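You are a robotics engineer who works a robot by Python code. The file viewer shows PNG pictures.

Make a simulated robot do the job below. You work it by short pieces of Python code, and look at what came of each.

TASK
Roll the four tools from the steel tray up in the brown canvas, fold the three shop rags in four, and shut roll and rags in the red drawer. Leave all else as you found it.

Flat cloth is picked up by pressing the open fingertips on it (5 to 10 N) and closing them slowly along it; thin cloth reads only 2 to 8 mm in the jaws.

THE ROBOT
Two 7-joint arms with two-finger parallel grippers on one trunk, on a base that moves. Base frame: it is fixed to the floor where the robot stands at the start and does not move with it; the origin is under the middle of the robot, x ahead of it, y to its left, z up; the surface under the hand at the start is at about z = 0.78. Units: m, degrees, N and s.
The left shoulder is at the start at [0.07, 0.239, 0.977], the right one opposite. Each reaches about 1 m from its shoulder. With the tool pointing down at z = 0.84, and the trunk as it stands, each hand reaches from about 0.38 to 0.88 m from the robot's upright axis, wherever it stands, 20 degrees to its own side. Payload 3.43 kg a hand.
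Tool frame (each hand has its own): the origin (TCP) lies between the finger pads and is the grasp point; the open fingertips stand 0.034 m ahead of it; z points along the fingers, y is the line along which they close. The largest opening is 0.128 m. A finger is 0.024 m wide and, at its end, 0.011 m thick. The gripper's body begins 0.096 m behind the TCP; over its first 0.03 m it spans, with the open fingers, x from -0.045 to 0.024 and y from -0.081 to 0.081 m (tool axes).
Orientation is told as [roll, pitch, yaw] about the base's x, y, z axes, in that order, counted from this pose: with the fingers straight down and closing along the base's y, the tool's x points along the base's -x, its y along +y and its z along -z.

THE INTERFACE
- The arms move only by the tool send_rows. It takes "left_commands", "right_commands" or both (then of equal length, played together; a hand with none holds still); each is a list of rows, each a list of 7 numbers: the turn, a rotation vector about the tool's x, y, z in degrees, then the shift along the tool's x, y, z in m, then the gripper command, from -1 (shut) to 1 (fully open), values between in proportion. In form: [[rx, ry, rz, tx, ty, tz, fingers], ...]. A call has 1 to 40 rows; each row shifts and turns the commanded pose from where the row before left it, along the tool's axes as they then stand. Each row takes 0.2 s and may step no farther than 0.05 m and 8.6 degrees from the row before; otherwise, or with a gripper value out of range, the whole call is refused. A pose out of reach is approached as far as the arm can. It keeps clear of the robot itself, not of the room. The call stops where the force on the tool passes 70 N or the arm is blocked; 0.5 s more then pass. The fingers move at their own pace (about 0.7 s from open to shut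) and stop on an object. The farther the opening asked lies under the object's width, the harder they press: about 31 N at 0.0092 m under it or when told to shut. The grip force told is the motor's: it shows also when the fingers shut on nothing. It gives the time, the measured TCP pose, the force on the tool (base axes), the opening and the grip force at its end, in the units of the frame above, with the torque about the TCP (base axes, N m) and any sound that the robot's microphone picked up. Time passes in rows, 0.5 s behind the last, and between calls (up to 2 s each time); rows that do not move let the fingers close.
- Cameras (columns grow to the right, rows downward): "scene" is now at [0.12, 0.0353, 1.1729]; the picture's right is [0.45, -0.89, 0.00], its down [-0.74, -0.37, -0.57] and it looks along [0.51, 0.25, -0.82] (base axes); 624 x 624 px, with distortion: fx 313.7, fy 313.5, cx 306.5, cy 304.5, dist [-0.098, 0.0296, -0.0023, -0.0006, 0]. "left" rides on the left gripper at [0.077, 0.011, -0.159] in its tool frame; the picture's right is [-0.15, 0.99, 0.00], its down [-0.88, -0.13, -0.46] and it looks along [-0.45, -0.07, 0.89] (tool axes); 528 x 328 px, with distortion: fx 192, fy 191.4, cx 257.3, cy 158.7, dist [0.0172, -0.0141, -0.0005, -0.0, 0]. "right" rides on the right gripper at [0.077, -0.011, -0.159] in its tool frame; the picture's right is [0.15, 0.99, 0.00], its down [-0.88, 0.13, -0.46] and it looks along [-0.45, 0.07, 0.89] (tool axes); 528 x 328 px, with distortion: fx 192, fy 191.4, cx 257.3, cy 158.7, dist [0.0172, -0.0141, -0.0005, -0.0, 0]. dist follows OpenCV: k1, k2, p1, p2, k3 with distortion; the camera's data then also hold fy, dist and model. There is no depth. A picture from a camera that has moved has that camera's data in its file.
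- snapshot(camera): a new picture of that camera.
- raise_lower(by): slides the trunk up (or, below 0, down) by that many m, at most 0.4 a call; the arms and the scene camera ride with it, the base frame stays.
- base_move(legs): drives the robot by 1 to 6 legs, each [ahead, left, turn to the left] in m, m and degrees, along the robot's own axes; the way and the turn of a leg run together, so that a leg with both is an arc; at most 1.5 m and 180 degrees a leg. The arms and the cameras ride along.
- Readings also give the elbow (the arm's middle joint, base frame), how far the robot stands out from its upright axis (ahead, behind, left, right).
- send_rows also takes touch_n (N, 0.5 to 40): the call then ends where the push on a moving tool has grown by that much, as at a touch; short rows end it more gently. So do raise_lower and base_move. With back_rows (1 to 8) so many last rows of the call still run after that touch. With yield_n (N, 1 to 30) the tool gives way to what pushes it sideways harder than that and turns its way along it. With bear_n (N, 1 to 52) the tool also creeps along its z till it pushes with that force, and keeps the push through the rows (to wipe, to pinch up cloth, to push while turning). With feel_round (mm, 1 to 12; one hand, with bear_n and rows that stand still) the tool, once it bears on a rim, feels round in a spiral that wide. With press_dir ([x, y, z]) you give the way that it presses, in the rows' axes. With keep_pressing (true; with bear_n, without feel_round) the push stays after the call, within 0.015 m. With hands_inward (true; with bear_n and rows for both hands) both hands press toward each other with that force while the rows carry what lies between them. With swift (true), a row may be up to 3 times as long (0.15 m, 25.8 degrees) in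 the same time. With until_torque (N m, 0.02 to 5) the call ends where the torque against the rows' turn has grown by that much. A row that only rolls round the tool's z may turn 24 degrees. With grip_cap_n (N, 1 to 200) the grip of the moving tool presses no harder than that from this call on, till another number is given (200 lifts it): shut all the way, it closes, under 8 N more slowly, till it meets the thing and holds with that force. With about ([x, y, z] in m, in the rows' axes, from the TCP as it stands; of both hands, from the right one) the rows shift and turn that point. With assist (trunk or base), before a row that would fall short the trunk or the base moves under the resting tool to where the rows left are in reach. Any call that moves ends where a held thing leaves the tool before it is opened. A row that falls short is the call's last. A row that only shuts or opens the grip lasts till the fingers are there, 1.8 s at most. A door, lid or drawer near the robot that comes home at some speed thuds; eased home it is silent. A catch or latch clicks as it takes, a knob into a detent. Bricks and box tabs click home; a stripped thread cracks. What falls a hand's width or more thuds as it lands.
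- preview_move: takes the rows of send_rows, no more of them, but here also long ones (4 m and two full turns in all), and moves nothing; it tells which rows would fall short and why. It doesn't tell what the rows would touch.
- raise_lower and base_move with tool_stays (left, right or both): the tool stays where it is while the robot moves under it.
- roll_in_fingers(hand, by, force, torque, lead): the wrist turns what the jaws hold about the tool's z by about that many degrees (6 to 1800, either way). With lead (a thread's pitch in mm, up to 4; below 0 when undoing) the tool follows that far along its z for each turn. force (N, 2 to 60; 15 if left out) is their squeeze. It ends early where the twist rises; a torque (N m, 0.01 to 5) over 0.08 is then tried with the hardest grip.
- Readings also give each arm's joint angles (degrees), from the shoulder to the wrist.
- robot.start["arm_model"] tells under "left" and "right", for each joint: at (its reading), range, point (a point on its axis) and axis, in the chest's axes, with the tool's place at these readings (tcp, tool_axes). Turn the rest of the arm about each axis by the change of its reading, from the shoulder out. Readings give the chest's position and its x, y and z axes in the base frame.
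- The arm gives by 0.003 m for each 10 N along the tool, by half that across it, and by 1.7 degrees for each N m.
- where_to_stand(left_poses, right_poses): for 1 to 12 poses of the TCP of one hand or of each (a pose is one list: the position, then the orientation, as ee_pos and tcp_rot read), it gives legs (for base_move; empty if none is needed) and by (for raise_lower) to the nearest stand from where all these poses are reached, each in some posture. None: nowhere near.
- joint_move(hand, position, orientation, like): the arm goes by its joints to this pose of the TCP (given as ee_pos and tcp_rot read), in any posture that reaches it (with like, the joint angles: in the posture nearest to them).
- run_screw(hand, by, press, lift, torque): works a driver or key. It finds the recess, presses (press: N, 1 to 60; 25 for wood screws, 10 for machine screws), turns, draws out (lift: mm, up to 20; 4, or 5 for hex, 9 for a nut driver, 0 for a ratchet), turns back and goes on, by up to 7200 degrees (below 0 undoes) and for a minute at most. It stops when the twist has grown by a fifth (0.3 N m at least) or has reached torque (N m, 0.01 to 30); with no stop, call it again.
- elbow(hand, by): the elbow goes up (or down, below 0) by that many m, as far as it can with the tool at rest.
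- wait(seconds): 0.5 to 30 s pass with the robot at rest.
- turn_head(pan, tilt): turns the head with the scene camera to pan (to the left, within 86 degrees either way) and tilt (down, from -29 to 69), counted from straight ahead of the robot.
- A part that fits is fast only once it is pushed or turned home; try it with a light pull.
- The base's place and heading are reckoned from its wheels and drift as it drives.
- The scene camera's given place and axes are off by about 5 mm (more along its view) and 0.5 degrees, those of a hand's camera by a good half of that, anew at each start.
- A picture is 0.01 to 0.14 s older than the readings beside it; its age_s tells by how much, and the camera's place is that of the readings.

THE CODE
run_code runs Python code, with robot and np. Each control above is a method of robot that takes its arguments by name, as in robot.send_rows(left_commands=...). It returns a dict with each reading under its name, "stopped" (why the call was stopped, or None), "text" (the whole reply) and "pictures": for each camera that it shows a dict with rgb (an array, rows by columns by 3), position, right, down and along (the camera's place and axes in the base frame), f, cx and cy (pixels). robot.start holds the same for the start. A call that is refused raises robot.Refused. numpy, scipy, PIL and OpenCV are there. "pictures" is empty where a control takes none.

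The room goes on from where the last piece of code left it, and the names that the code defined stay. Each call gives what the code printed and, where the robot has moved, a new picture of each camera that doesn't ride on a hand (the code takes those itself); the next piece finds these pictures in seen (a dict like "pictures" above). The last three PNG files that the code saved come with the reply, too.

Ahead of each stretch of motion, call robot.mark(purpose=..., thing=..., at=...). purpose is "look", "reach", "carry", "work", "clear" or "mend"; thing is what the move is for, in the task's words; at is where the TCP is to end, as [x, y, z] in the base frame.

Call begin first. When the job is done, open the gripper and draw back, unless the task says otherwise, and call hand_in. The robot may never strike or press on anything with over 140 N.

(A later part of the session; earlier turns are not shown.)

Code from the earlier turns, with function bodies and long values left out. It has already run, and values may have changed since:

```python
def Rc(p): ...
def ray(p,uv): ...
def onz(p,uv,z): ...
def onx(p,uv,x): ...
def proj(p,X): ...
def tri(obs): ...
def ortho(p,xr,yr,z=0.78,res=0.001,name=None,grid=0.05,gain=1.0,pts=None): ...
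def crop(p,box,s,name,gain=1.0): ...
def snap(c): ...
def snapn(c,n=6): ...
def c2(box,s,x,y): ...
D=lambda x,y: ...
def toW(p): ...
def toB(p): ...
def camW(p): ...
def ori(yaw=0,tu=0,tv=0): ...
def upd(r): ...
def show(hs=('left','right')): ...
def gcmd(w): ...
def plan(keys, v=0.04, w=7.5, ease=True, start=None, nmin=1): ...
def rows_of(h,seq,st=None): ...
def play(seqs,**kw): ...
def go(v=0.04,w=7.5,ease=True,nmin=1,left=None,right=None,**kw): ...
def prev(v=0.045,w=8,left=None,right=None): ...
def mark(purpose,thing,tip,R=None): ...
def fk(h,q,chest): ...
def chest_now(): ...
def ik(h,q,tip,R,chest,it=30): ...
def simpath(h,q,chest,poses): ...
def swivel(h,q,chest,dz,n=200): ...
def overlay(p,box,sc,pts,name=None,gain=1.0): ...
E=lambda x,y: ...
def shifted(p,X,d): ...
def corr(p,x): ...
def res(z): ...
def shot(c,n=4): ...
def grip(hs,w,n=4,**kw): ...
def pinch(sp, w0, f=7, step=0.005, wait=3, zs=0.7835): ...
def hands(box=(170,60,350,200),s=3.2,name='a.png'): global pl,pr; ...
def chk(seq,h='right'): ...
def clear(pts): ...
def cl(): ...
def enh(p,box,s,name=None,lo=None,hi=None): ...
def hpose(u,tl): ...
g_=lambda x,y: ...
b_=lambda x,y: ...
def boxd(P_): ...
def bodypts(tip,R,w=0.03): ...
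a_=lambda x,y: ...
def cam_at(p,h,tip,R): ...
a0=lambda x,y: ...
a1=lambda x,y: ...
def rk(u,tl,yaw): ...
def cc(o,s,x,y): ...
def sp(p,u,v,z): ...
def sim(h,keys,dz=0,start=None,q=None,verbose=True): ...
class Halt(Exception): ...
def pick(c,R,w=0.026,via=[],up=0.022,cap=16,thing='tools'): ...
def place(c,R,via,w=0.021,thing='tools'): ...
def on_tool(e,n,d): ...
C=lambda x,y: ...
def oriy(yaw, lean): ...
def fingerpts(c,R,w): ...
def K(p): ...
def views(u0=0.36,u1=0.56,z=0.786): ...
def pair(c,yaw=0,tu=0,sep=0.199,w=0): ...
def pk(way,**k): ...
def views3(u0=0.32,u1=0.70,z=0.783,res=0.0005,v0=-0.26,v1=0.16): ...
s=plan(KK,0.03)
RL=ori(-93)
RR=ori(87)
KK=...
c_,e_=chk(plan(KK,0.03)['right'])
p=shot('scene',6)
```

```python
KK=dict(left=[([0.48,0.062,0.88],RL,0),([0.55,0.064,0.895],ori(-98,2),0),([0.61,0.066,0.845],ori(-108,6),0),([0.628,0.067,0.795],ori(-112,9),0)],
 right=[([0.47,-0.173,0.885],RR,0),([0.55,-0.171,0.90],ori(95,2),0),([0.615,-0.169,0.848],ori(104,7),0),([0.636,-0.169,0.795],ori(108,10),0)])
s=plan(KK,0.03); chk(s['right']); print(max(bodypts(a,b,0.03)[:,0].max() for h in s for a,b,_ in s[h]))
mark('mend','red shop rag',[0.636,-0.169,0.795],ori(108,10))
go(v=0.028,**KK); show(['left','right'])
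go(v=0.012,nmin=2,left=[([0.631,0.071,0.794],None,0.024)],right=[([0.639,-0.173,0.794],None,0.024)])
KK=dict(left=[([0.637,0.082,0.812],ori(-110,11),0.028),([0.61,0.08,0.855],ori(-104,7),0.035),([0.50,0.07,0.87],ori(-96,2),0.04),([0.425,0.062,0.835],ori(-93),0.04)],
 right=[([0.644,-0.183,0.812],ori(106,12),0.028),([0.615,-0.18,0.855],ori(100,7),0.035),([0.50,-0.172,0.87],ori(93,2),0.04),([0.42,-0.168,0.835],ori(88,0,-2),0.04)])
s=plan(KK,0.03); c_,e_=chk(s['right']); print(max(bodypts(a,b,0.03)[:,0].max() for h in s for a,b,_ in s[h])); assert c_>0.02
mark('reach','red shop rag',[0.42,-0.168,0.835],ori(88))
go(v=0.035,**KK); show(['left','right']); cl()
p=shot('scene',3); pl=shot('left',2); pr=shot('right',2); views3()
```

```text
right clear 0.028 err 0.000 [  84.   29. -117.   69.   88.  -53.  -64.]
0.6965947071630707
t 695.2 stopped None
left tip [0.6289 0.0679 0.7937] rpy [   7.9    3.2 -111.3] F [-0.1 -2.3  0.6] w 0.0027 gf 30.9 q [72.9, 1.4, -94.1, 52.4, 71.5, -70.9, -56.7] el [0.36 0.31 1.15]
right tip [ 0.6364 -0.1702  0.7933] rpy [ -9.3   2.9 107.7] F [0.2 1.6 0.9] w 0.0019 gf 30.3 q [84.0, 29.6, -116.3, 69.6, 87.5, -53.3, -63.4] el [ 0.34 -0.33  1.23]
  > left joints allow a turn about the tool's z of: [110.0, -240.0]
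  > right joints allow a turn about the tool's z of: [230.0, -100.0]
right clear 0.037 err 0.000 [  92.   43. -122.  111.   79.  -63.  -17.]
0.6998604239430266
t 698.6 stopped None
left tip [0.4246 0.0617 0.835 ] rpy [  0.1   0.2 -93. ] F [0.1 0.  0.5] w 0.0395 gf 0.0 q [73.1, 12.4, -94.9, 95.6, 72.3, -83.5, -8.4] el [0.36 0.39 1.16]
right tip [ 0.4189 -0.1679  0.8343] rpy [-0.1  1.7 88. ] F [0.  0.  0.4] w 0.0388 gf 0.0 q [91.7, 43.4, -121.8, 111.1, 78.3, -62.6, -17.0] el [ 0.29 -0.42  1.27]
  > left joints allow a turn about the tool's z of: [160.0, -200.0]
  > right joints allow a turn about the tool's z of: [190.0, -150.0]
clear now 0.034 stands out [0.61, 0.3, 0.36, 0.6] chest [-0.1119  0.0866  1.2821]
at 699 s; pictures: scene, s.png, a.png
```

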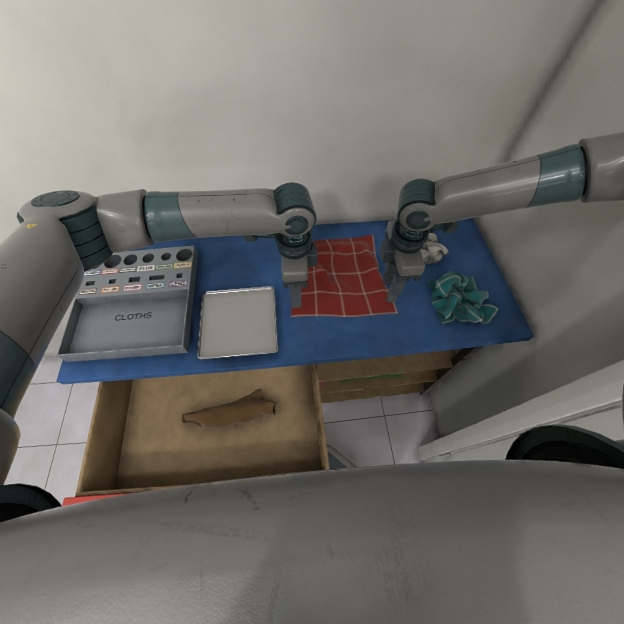

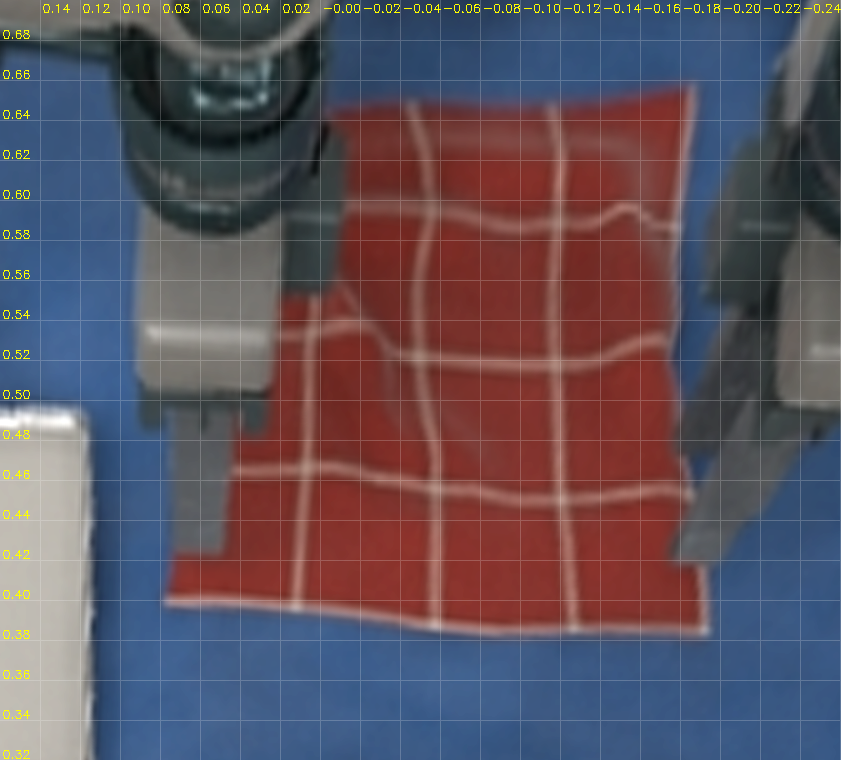

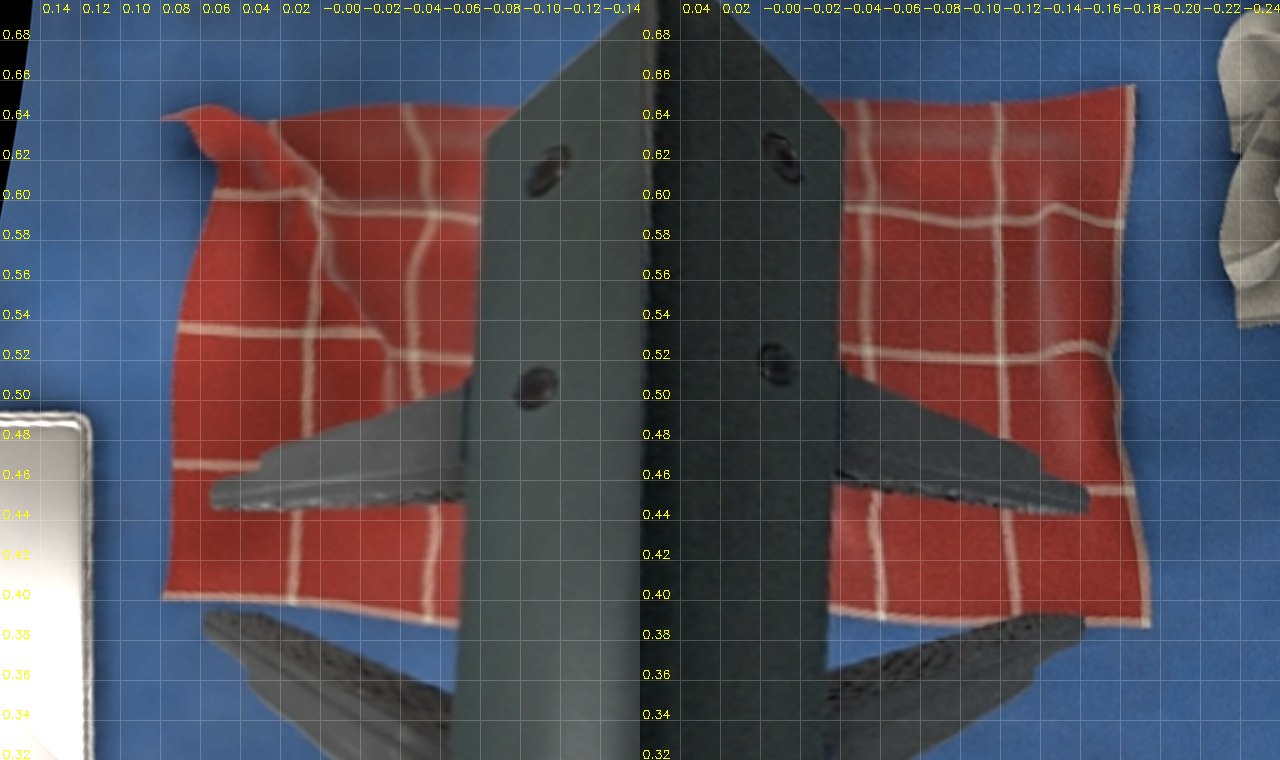

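```python
Rl=ori(-92); Rr=ori(90); cL=(0.423,0.062); cR=(0.409,-0.176)
c_,e_=chk(plan(dict(right=[([*cR,0.783],Rr,0.038)]))['right']); assert c_>0.018
mark('reach','red shop rag',[*cR,0.783],Rr)
pinch({'left':(cL,Rl,1),'right':(cR,Rr,-1)},0.038,f=7,step=0.005,wait=3); cl()
p=shot('scene',3); crop(p,(270,215,420,345),7,'s.png',1.4); hands((170,60,360,200),5)
```

```text
right clear 0.032 err 0.000 [  86.   44. -123.  108.   74.  -58.  -20.]
t 707.8 stopped None
left tip [0.4379 0.0614 0.7815] rpy [ -0.3   0.1 -91.9] F [-4.2  0.3  6.5] w 0.0106 gf 28.2 q [69.1, 11.0, -96.2, 88.2, 69.7, -79.8, -12.1] el [0.35 0.38 1.12]
right tip [ 0.425  -0.1756  0.782 ] rpy [ 0.1 -0.3 90. ] F [-3.7  1.3  7.7] w 0.0084 gf 11.1 q [86.4, 43.1, -122.4, 105.3, 76.7, -57.1, -22.8] el [ 0.29 -0.42  1.24]
  > left joints allow a turn about the tool's z of: [160.0, -220.0]
  > right joints allow a turn about the tool's z of: [200.0, -150.0]
clear now 0.036 stands out [0.62, 0.3, 0.36, 0.6] chest [-0.1142  0.087   1.2799]
at 708 s; pictures: scene, s.png, a.png
```

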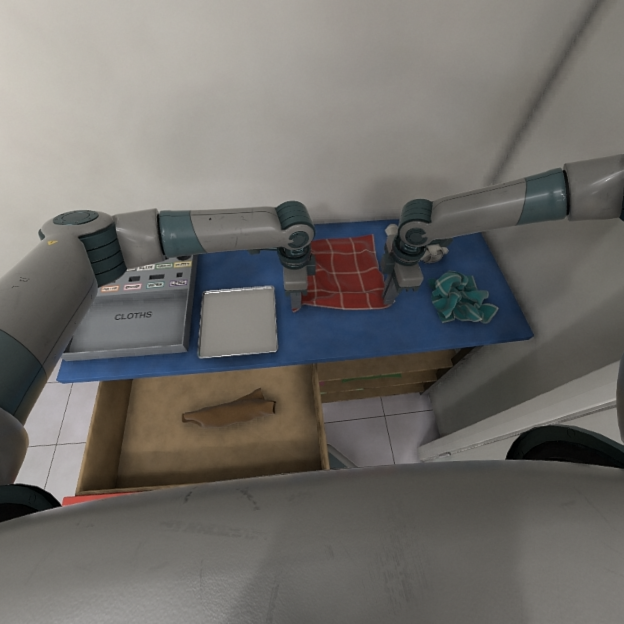

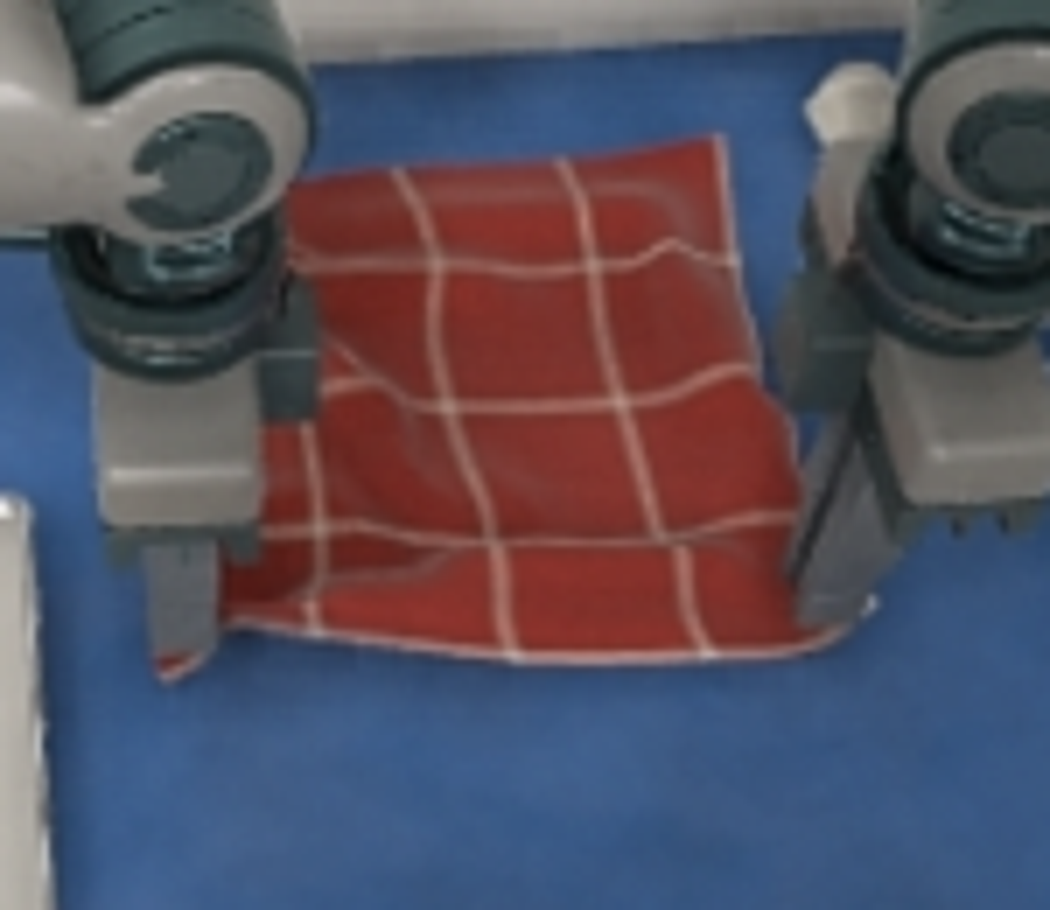

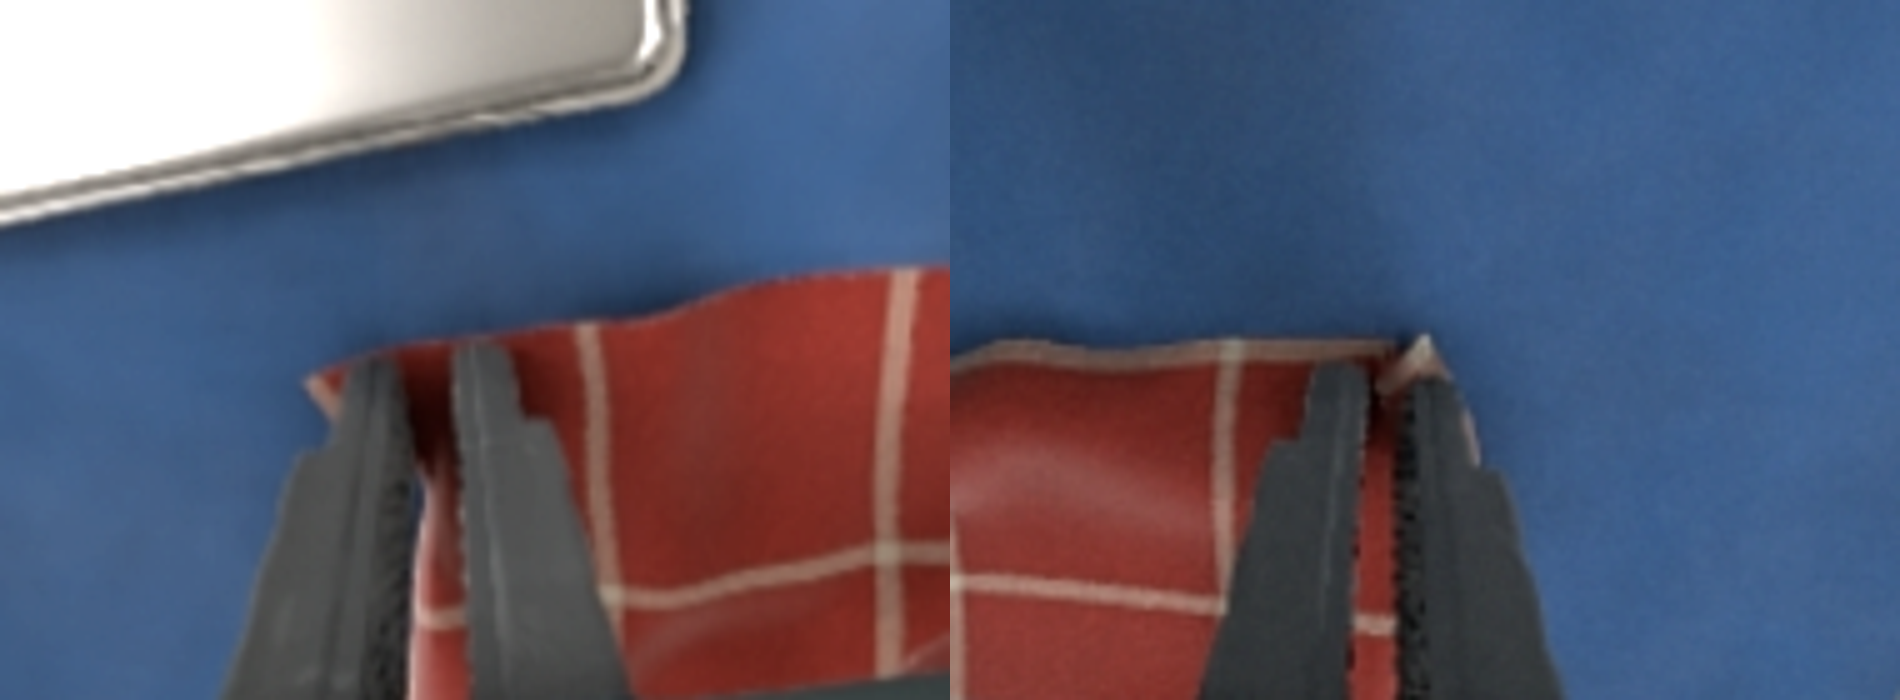

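```python
mark('work','red shop rag',[0.43,-0.176,0.81],Rr)
go(v=0.004,left=[([0.438,0.0614,0.787],Rl,0)],right=[([0.425,-0.1756,0.787],Rr,0)]); show(['left','right'])
go(v=0.012,left=[([0.442,0.0614,0.812],Rl,0)],right=[([0.429,-0.1756,0.812],Rr,0)]); show(['left','right'])
p=shot('scene',3); crop(p,(270,215,420,345),7,'s.png',1.4); hands((170,60,360,200),5)
```

```text
t 709.5 stopped None
left tip [0.4392 0.0601 0.7877] rpy [  0.   -0.2 -91.9] F [-2.3 -2.1  7.3] w 0.0072 gf 17.6 q [69.5, 11.3, -95.8, 89.1, 69.6, -80.0, -11.6] el [0.35 0.38 1.13]
right tip [ 0.4263 -0.1758  0.7844] rpy [-0.3  0.  90. ] F [-0.7  0.5  0.2] w 0.0019 gf 31.1 q [86.7, 43.2, -122.4, 105.9, 76.0, -57.5, -22.0] el [ 0.29 -0.42  1.24]
  > left joints allow a turn about the tool's z of: [160.0, -220.0]
  > right joints allow a turn about the tool's z of: [200.0, -150.0]
t 710.8 stopped None
left tip [0.4433 0.0628 0.8086] rpy [  0.1   0.1 -91.9] F [ 0.2 -1.2 -0.1] w 0.0027 gf 3.6 q [71.1, 11.8, -94.8, 90.5, 70.9, -81.8, -11.3] el [0.35 0.39 1.14]
right tip [ 0.4293 -0.1755  0.8121] rpy [-0.2  0.  90. ] F [0.5 1.5 0.7] w 0.0019 gf 30.9 q [89.2, 44.2, -121.3, 107.8, 78.1, -59.9, -22.5] el [ 0.28 -0.43  1.26]
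  > left joints allow a turn about the tool's z of: [160.0, -210.0]
  > right joints allow a turn about the tool's z of: [200.0, -150.0]
at 711 s; pictures: scene, s.png, a.png
```

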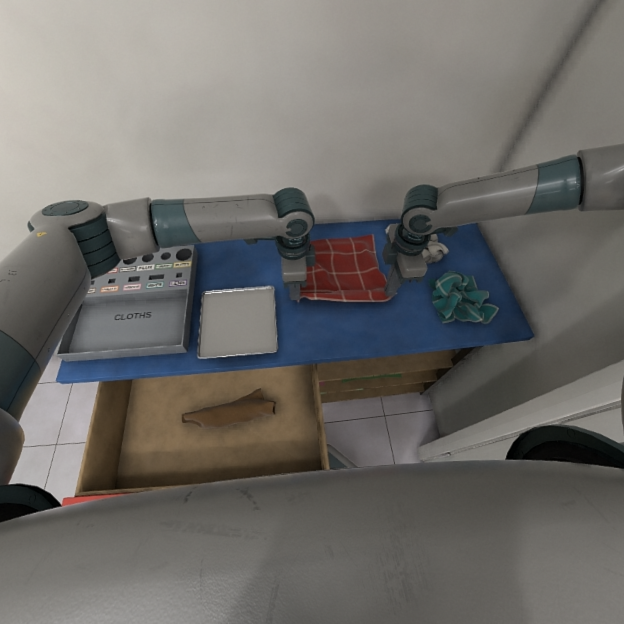

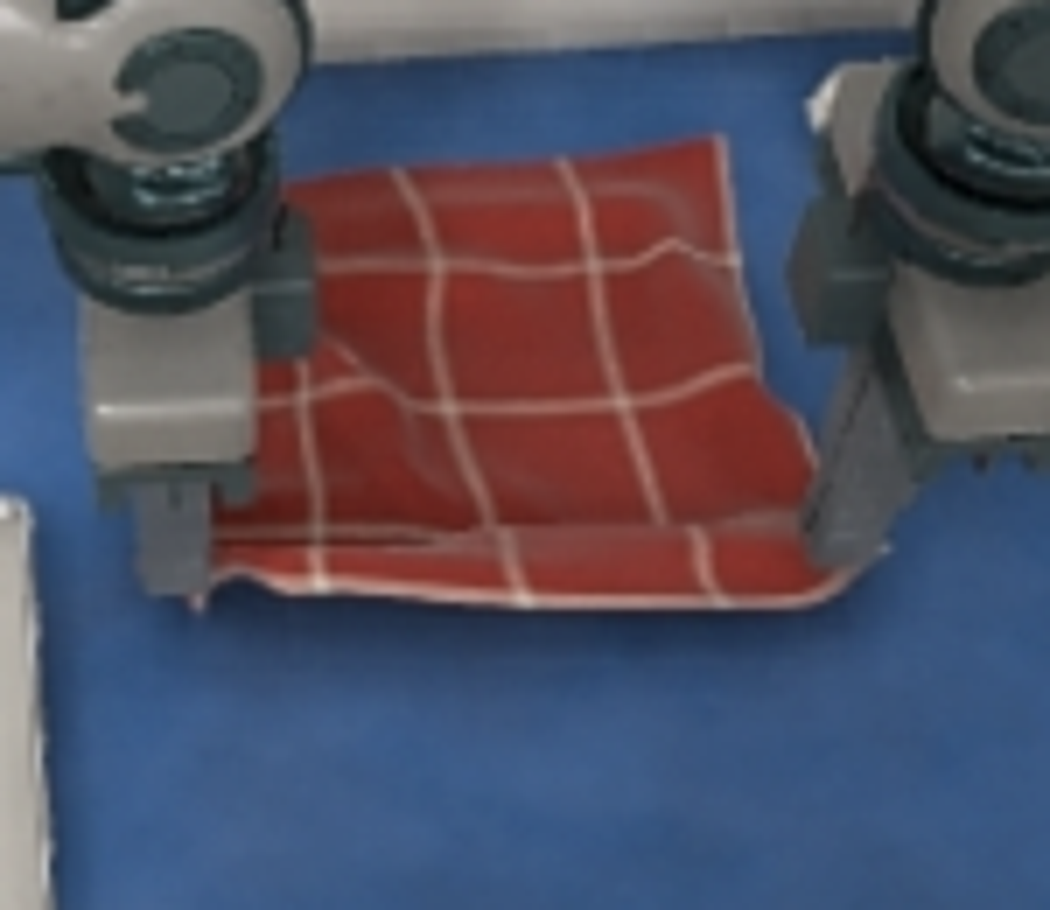

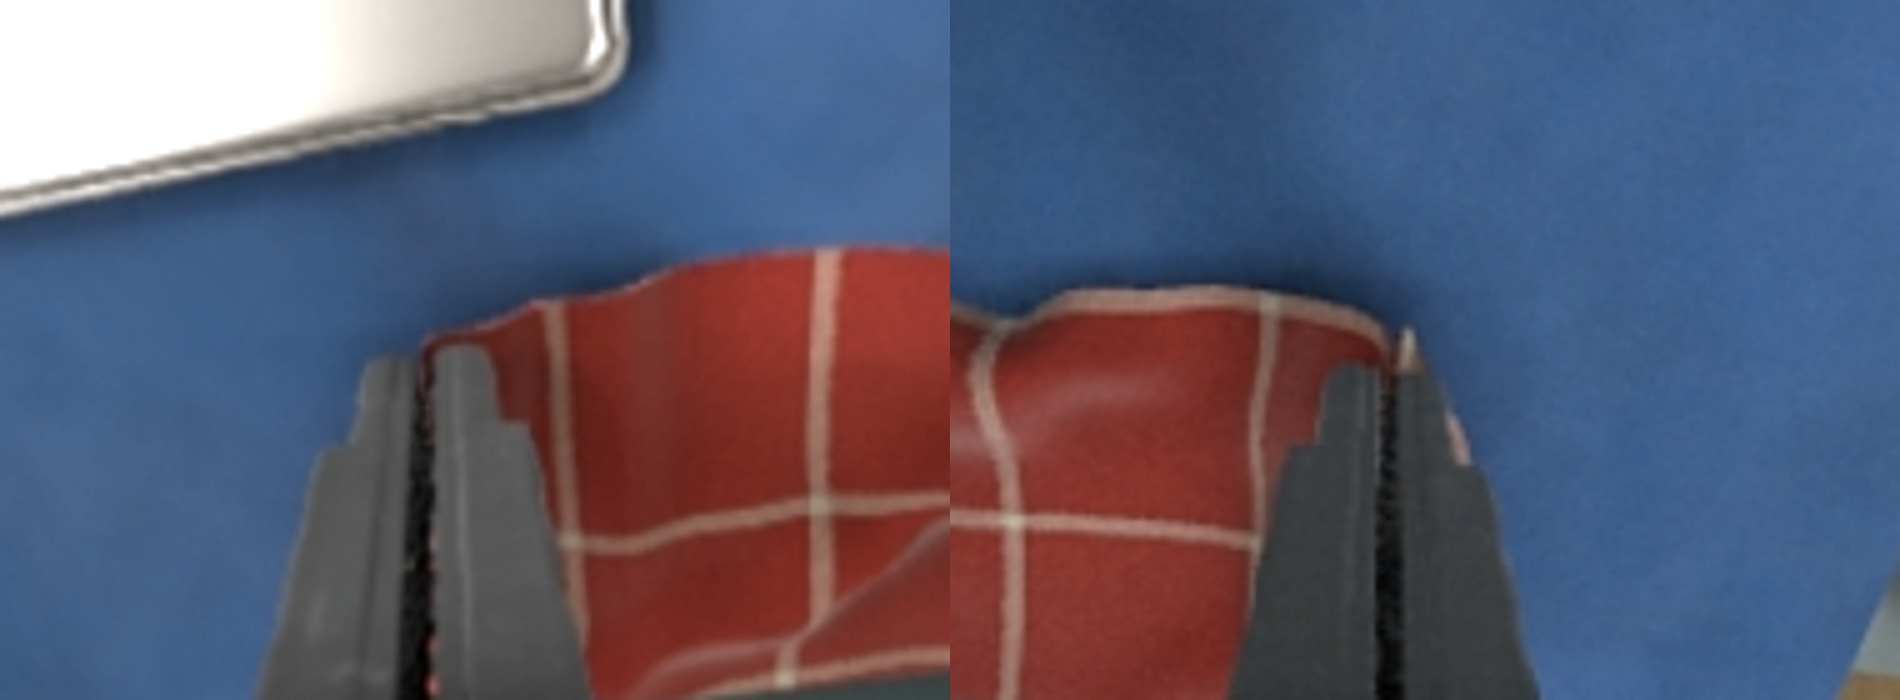

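```python
RL=ori(-90); RR=ori(90)
KK=dict(left=[([0.485,0.065,0.90],RL,0),([0.56,0.069,1.0],RL,0),([0.605,0.072,1.055],RL,0)],right=[([0.475,-0.171,0.90],RR,0),([0.555,-0.167,1.0],RR,0),([0.605,-0.164,1.055],RR,0)])
c_,e_=chk(plan(KK,0.03)['right']); assert c_>0.02
mark('work','red shop rag',[0.605,-0.164,1.055],RR)
go(v=0.035,**KK); show(['left','right'])
p=shot('scene',3); crop(p,(250,120,470,300),5,'s.png',1.4); hands((150,40,380,220),4)
```

```text
right clear 0.031 err 0.000 [ 105.   32. -110.   75.  105.  -82.  -50.]
t 713.9 stopped None
left tip [0.6038 0.0715 1.0558] rpy [  0.3   0.  -89.9] F [ 0.1 -0.8  0.4] w 0.0027 gf 3.4 q [90.9, 4.4, -82.9, 60.7, 86.8, -96.3, -34.2] el [0.38 0.33 1.29]
right tip [ 0.6056 -0.1646  1.0543] rpy [ 0.1  0.2 90. ] F [-0.3  0.3  0.3] w 0.0019 gf 31.2 q [105.0, 32.5, -110.2, 75.5, 105.1, -81.8, -49.9] el [ 0.32 -0.35  1.37]
  > left joints allow a turn about the tool's z of: [130.0, -210.0]
  > right joints allow a turn about the tool's z of: [230.0, -120.0]
at 715 s; pictures: scene, s.png, a.png
```

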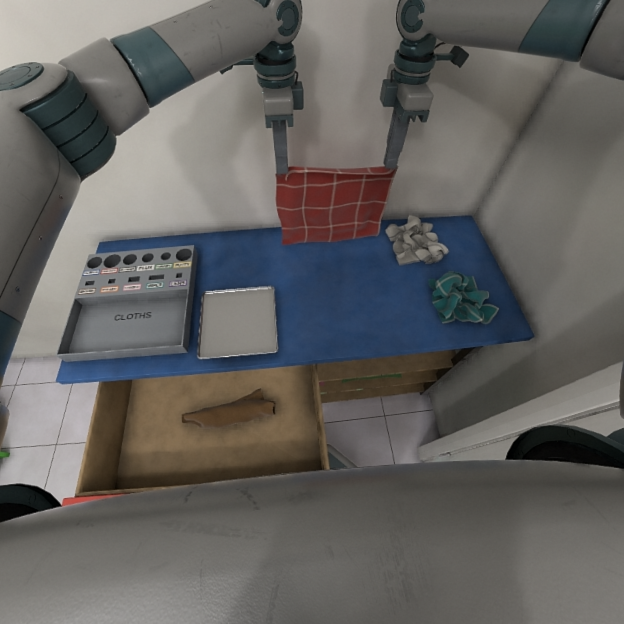

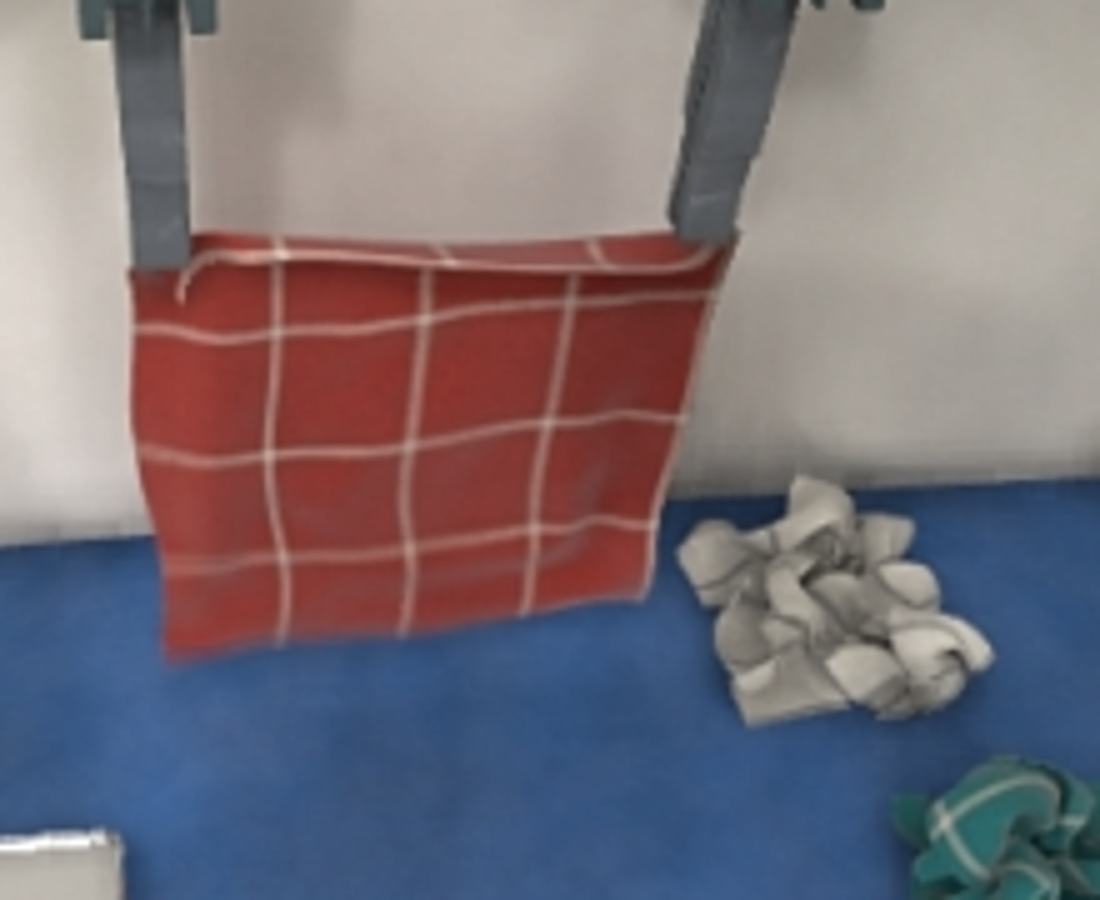

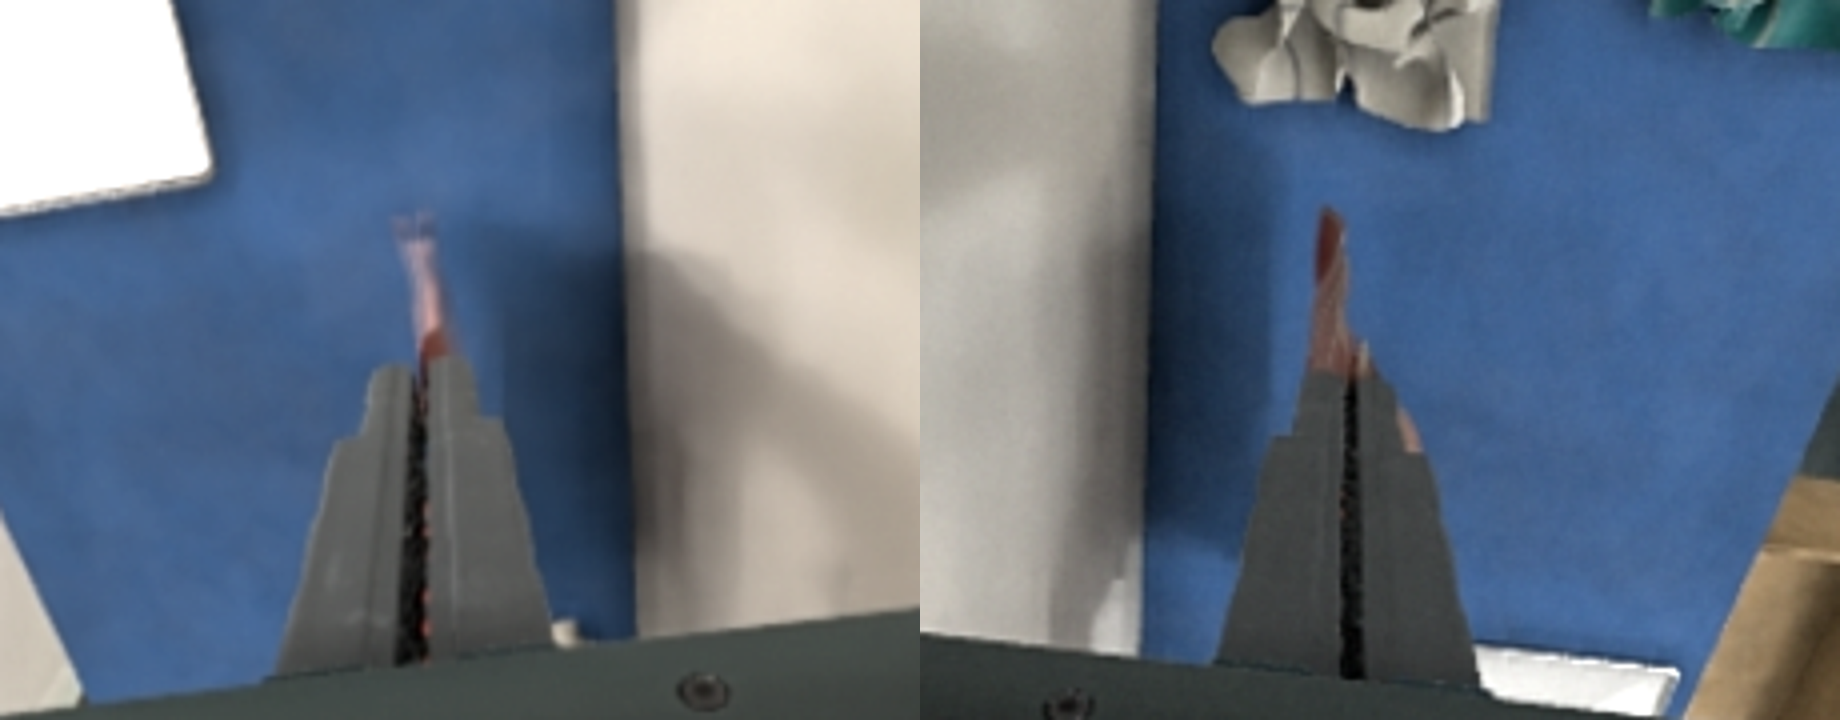

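```python
def two(way,vc,sep,yaw=0,w=0):
    return pk([([a[0],vc,a[1]],yaw,a[2] if len(a)>2 else 0) for a in way],sep=sep,w=w)
SEP=0.237; VB=-0.046
KK=two([(0.607,1.032),(0.575,1.005),(0.50,0.942),(0.43,0.878)],VB,SEP)
c_,e_=chk(plan(KK,0.03)['right']); assert c_>0.02
mark('work','red shop rag',[0.43,VB-SEP/2,0.878],RR)
go(v=0.022,**KK); show(['left','right']); cl()
p=shot('scene',3); pl=shot('left',2); pr=shot('right',2); views3(0.38,0.68)
```

```text
right clear 0.028 err 0.000 [  96.   44. -120.  111.   84.  -65.  -22.]
t 717.9 stopped None
left tip [0.4295 0.0736 0.8784] rpy [ -0.2   0.1 -90.4] F [ 0.  -1.   0.3] w 0.0027 gf 4.0 q [75.9, 14.4, -91.6, 98.6, 75.7, -87.0, -6.1] el [0.36 0.41 1.18]
right tip [ 0.4303 -0.1638  0.8783] rpy [ 0.1 -0.4 90. ] F [0.1 1.1 0.8] w 0.0019 gf 30.9 q [95.6, 45.1, -119.2, 111.7, 84.1, -64.8, -22.7] el [ 0.28 -0.43  1.3 ]
  > left joints allow a turn about the tool's z of: [160.0, -190.0]
  > right joints allow a turn about the tool's z of: [190.0, -150.0]
clear now 0.024 stands out [0.61, 0.3, 0.37, 0.61] chest [-0.1118  0.0867  1.2799]
at 718 s; pictures: scene, s.png, a.png
```

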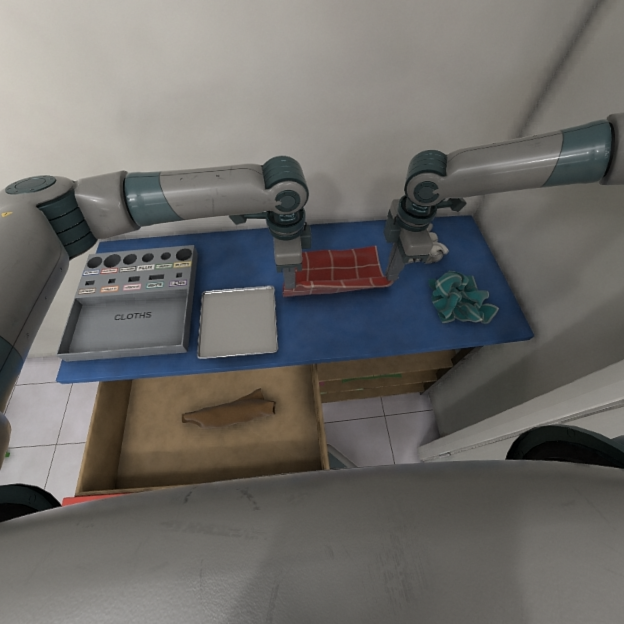

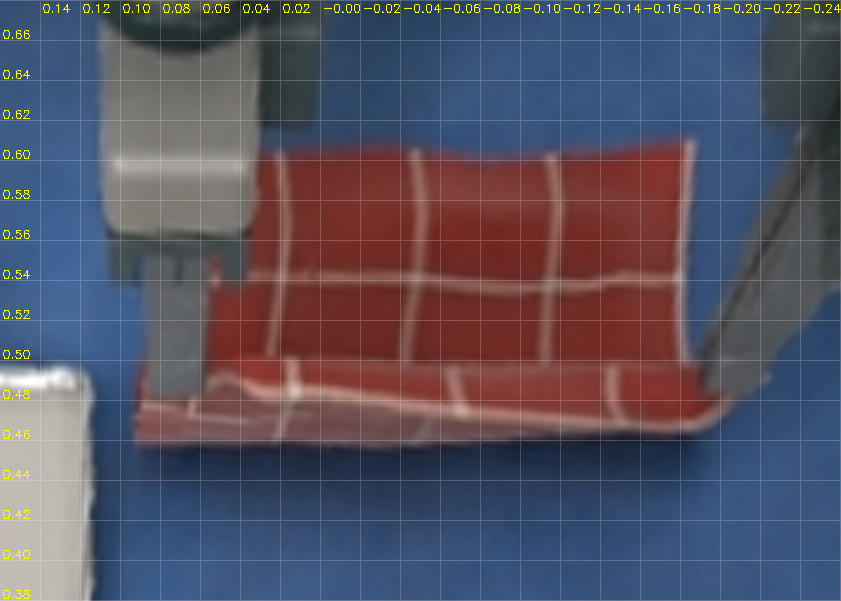

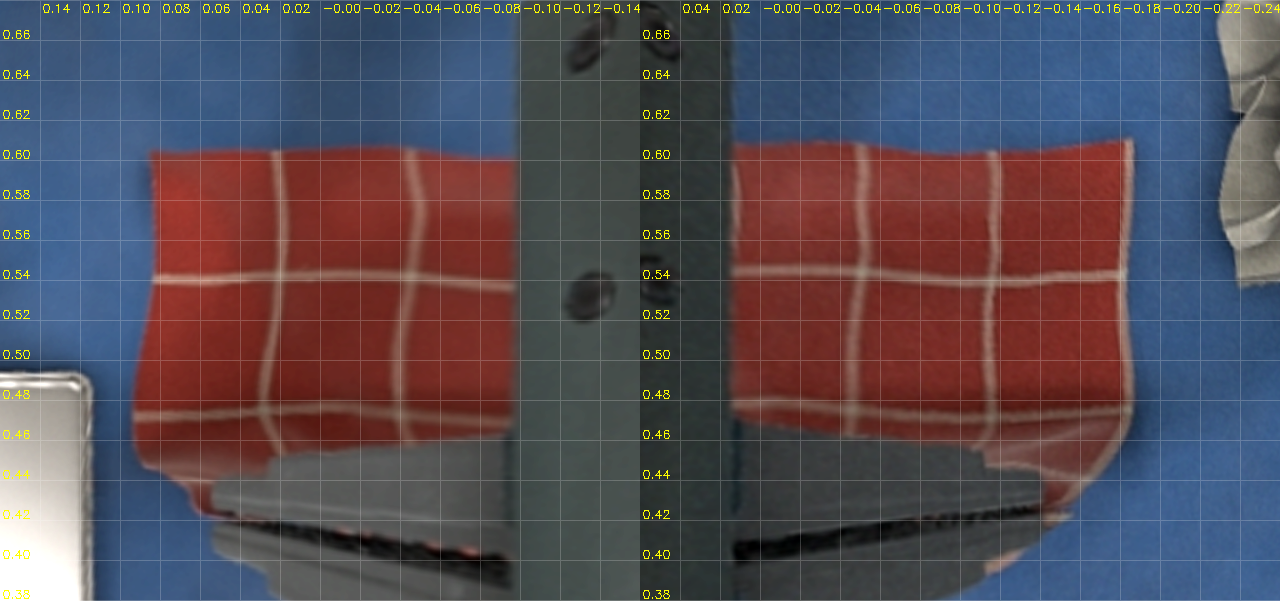

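```python
KK=pk([([0.475,-0.046,0.886],0,0),([0.53,-0.048,0.868],0,-2),([0.562,-0.05,0.83],0,-5),([0.571,-0.05,0.799],0,-7)],sep=SEP)
s=plan(KK,0.03); c_,e_=chk(s['right']); print(max(bodypts(a,b,0.03)[:,0].max() for h in s for a,b,_ in s[h])); assert c_>0.02
mark('work','red shop rag',[0.571,-0.05-SEP/2,0.799],ori(90,-7))
go(v=0.02,**KK); show(['left','right'])
p=shot('scene',3); pl=shot('left',2); pr=shot('right',2); views3(0.42,0.68); crop(p,(275,235,405,310),10,'b.png',1.5)
```

```text
right clear 0.032 err 0.000 [  83.   28. -115.   65.  101.  -68.  -55.]
0.674551413529925
t 720.6 stopped None
left tip [0.571  0.0688 0.7989] rpy [ -6.8   0.1 -90. ] F [-0.  -0.6  0.9] w 0.0027 gf 3.8 q [71.7, -0.3, -89.3, 47.6, 80.7, -82.6, -42.0] el [0.36 0.3  1.15]
right tip [ 0.5702 -0.1689  0.7986] rpy [ 6.8  0.3 90. ] F [-0.4  0.5  1. ] w 0.0019 gf 31.1 q [83.6, 28.4, -114.8, 66.7, 100.2, -67.7, -53.4] el [ 0.34 -0.33  1.23]
  > left joints allow a turn about the tool's z of: [120.0, -220.0]
  > right joints allow a turn about the tool's z of: [230.0, -110.0]
at 721 s; pictures: scene, s.png, a.png, b.png
```

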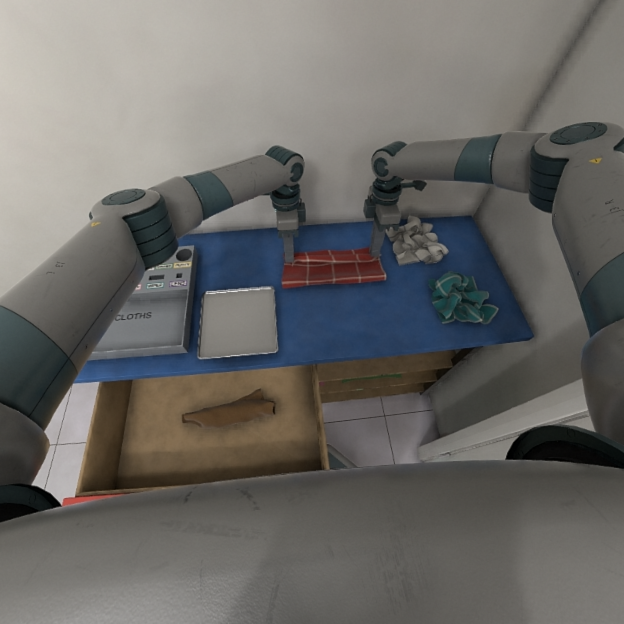

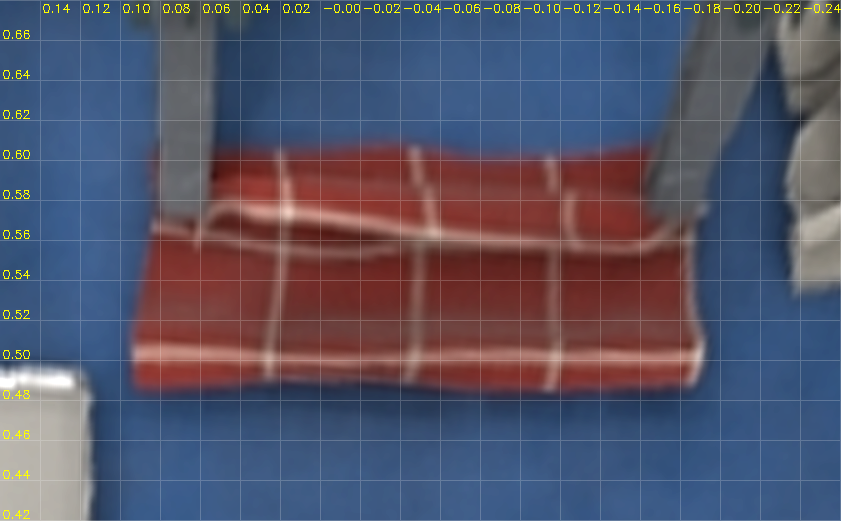

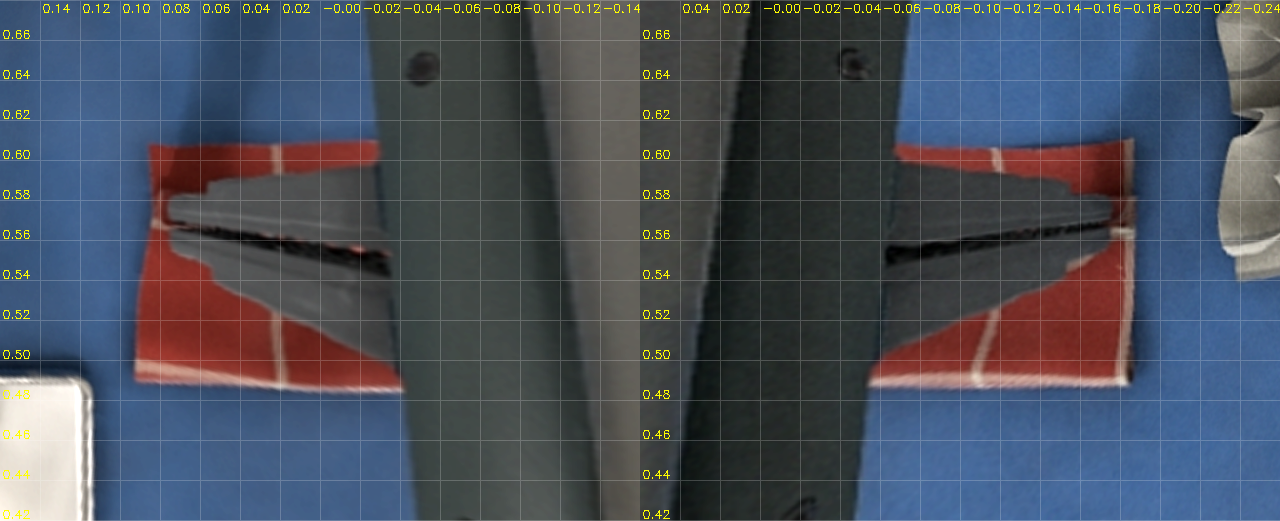

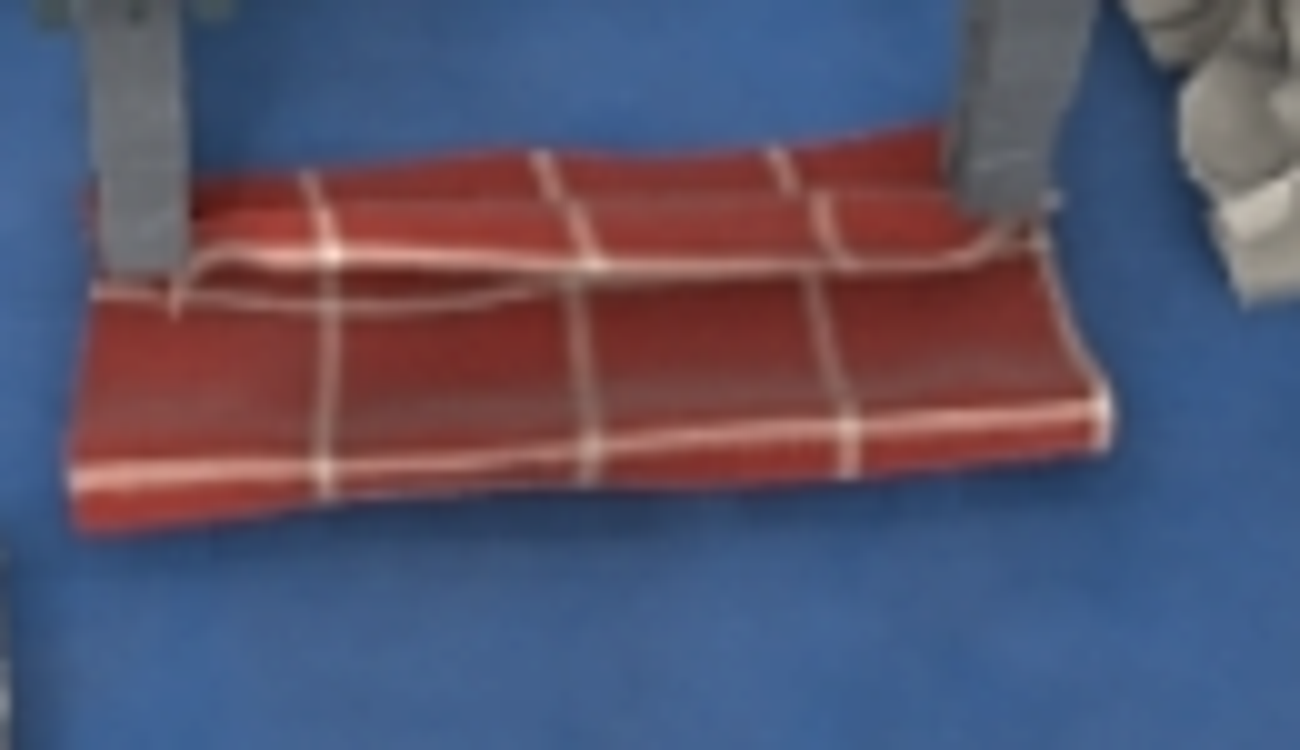

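```python
go(v=0.008,**pk([([0.552,-0.0495,0.801],0,-7)],sep=SEP))
p=shot('scene',3); pl=shot('left',2); pr=shot('right',2); views3(0.42,0.68); crop(p,(275,235,405,310),10,'b.png',1.5); show(['left','right'])
```

```text
t 721.9 stopped None
left tip [0.5528 0.0691 0.8009] rpy [ -7.2   0.2 -90. ] F [ 0.1 -0.5  0.6] w 0.0027 gf 4.1 q [71.3, 2.1, -89.3, 54.1, 80.2, -83.4, -37.8] el [0.36 0.31 1.14]
right tip [ 0.5527 -0.1685  0.801 ] rpy [ 7.3  0.2 90. ] F [-0.1  0.7  1.1] w 0.0019 gf 31.7 q [84.2, 30.3, -114.9, 71.3, 99.1, -67.5, -50.7] el [ 0.34 -0.34  1.23]
  > left joints allow a turn about the tool's z of: [130.0, -210.0]
  > right joints allow a turn about the tool's z of: [230.0, -120.0]
at 722 s; pictures: scene, s.png, a.png, b.png
```

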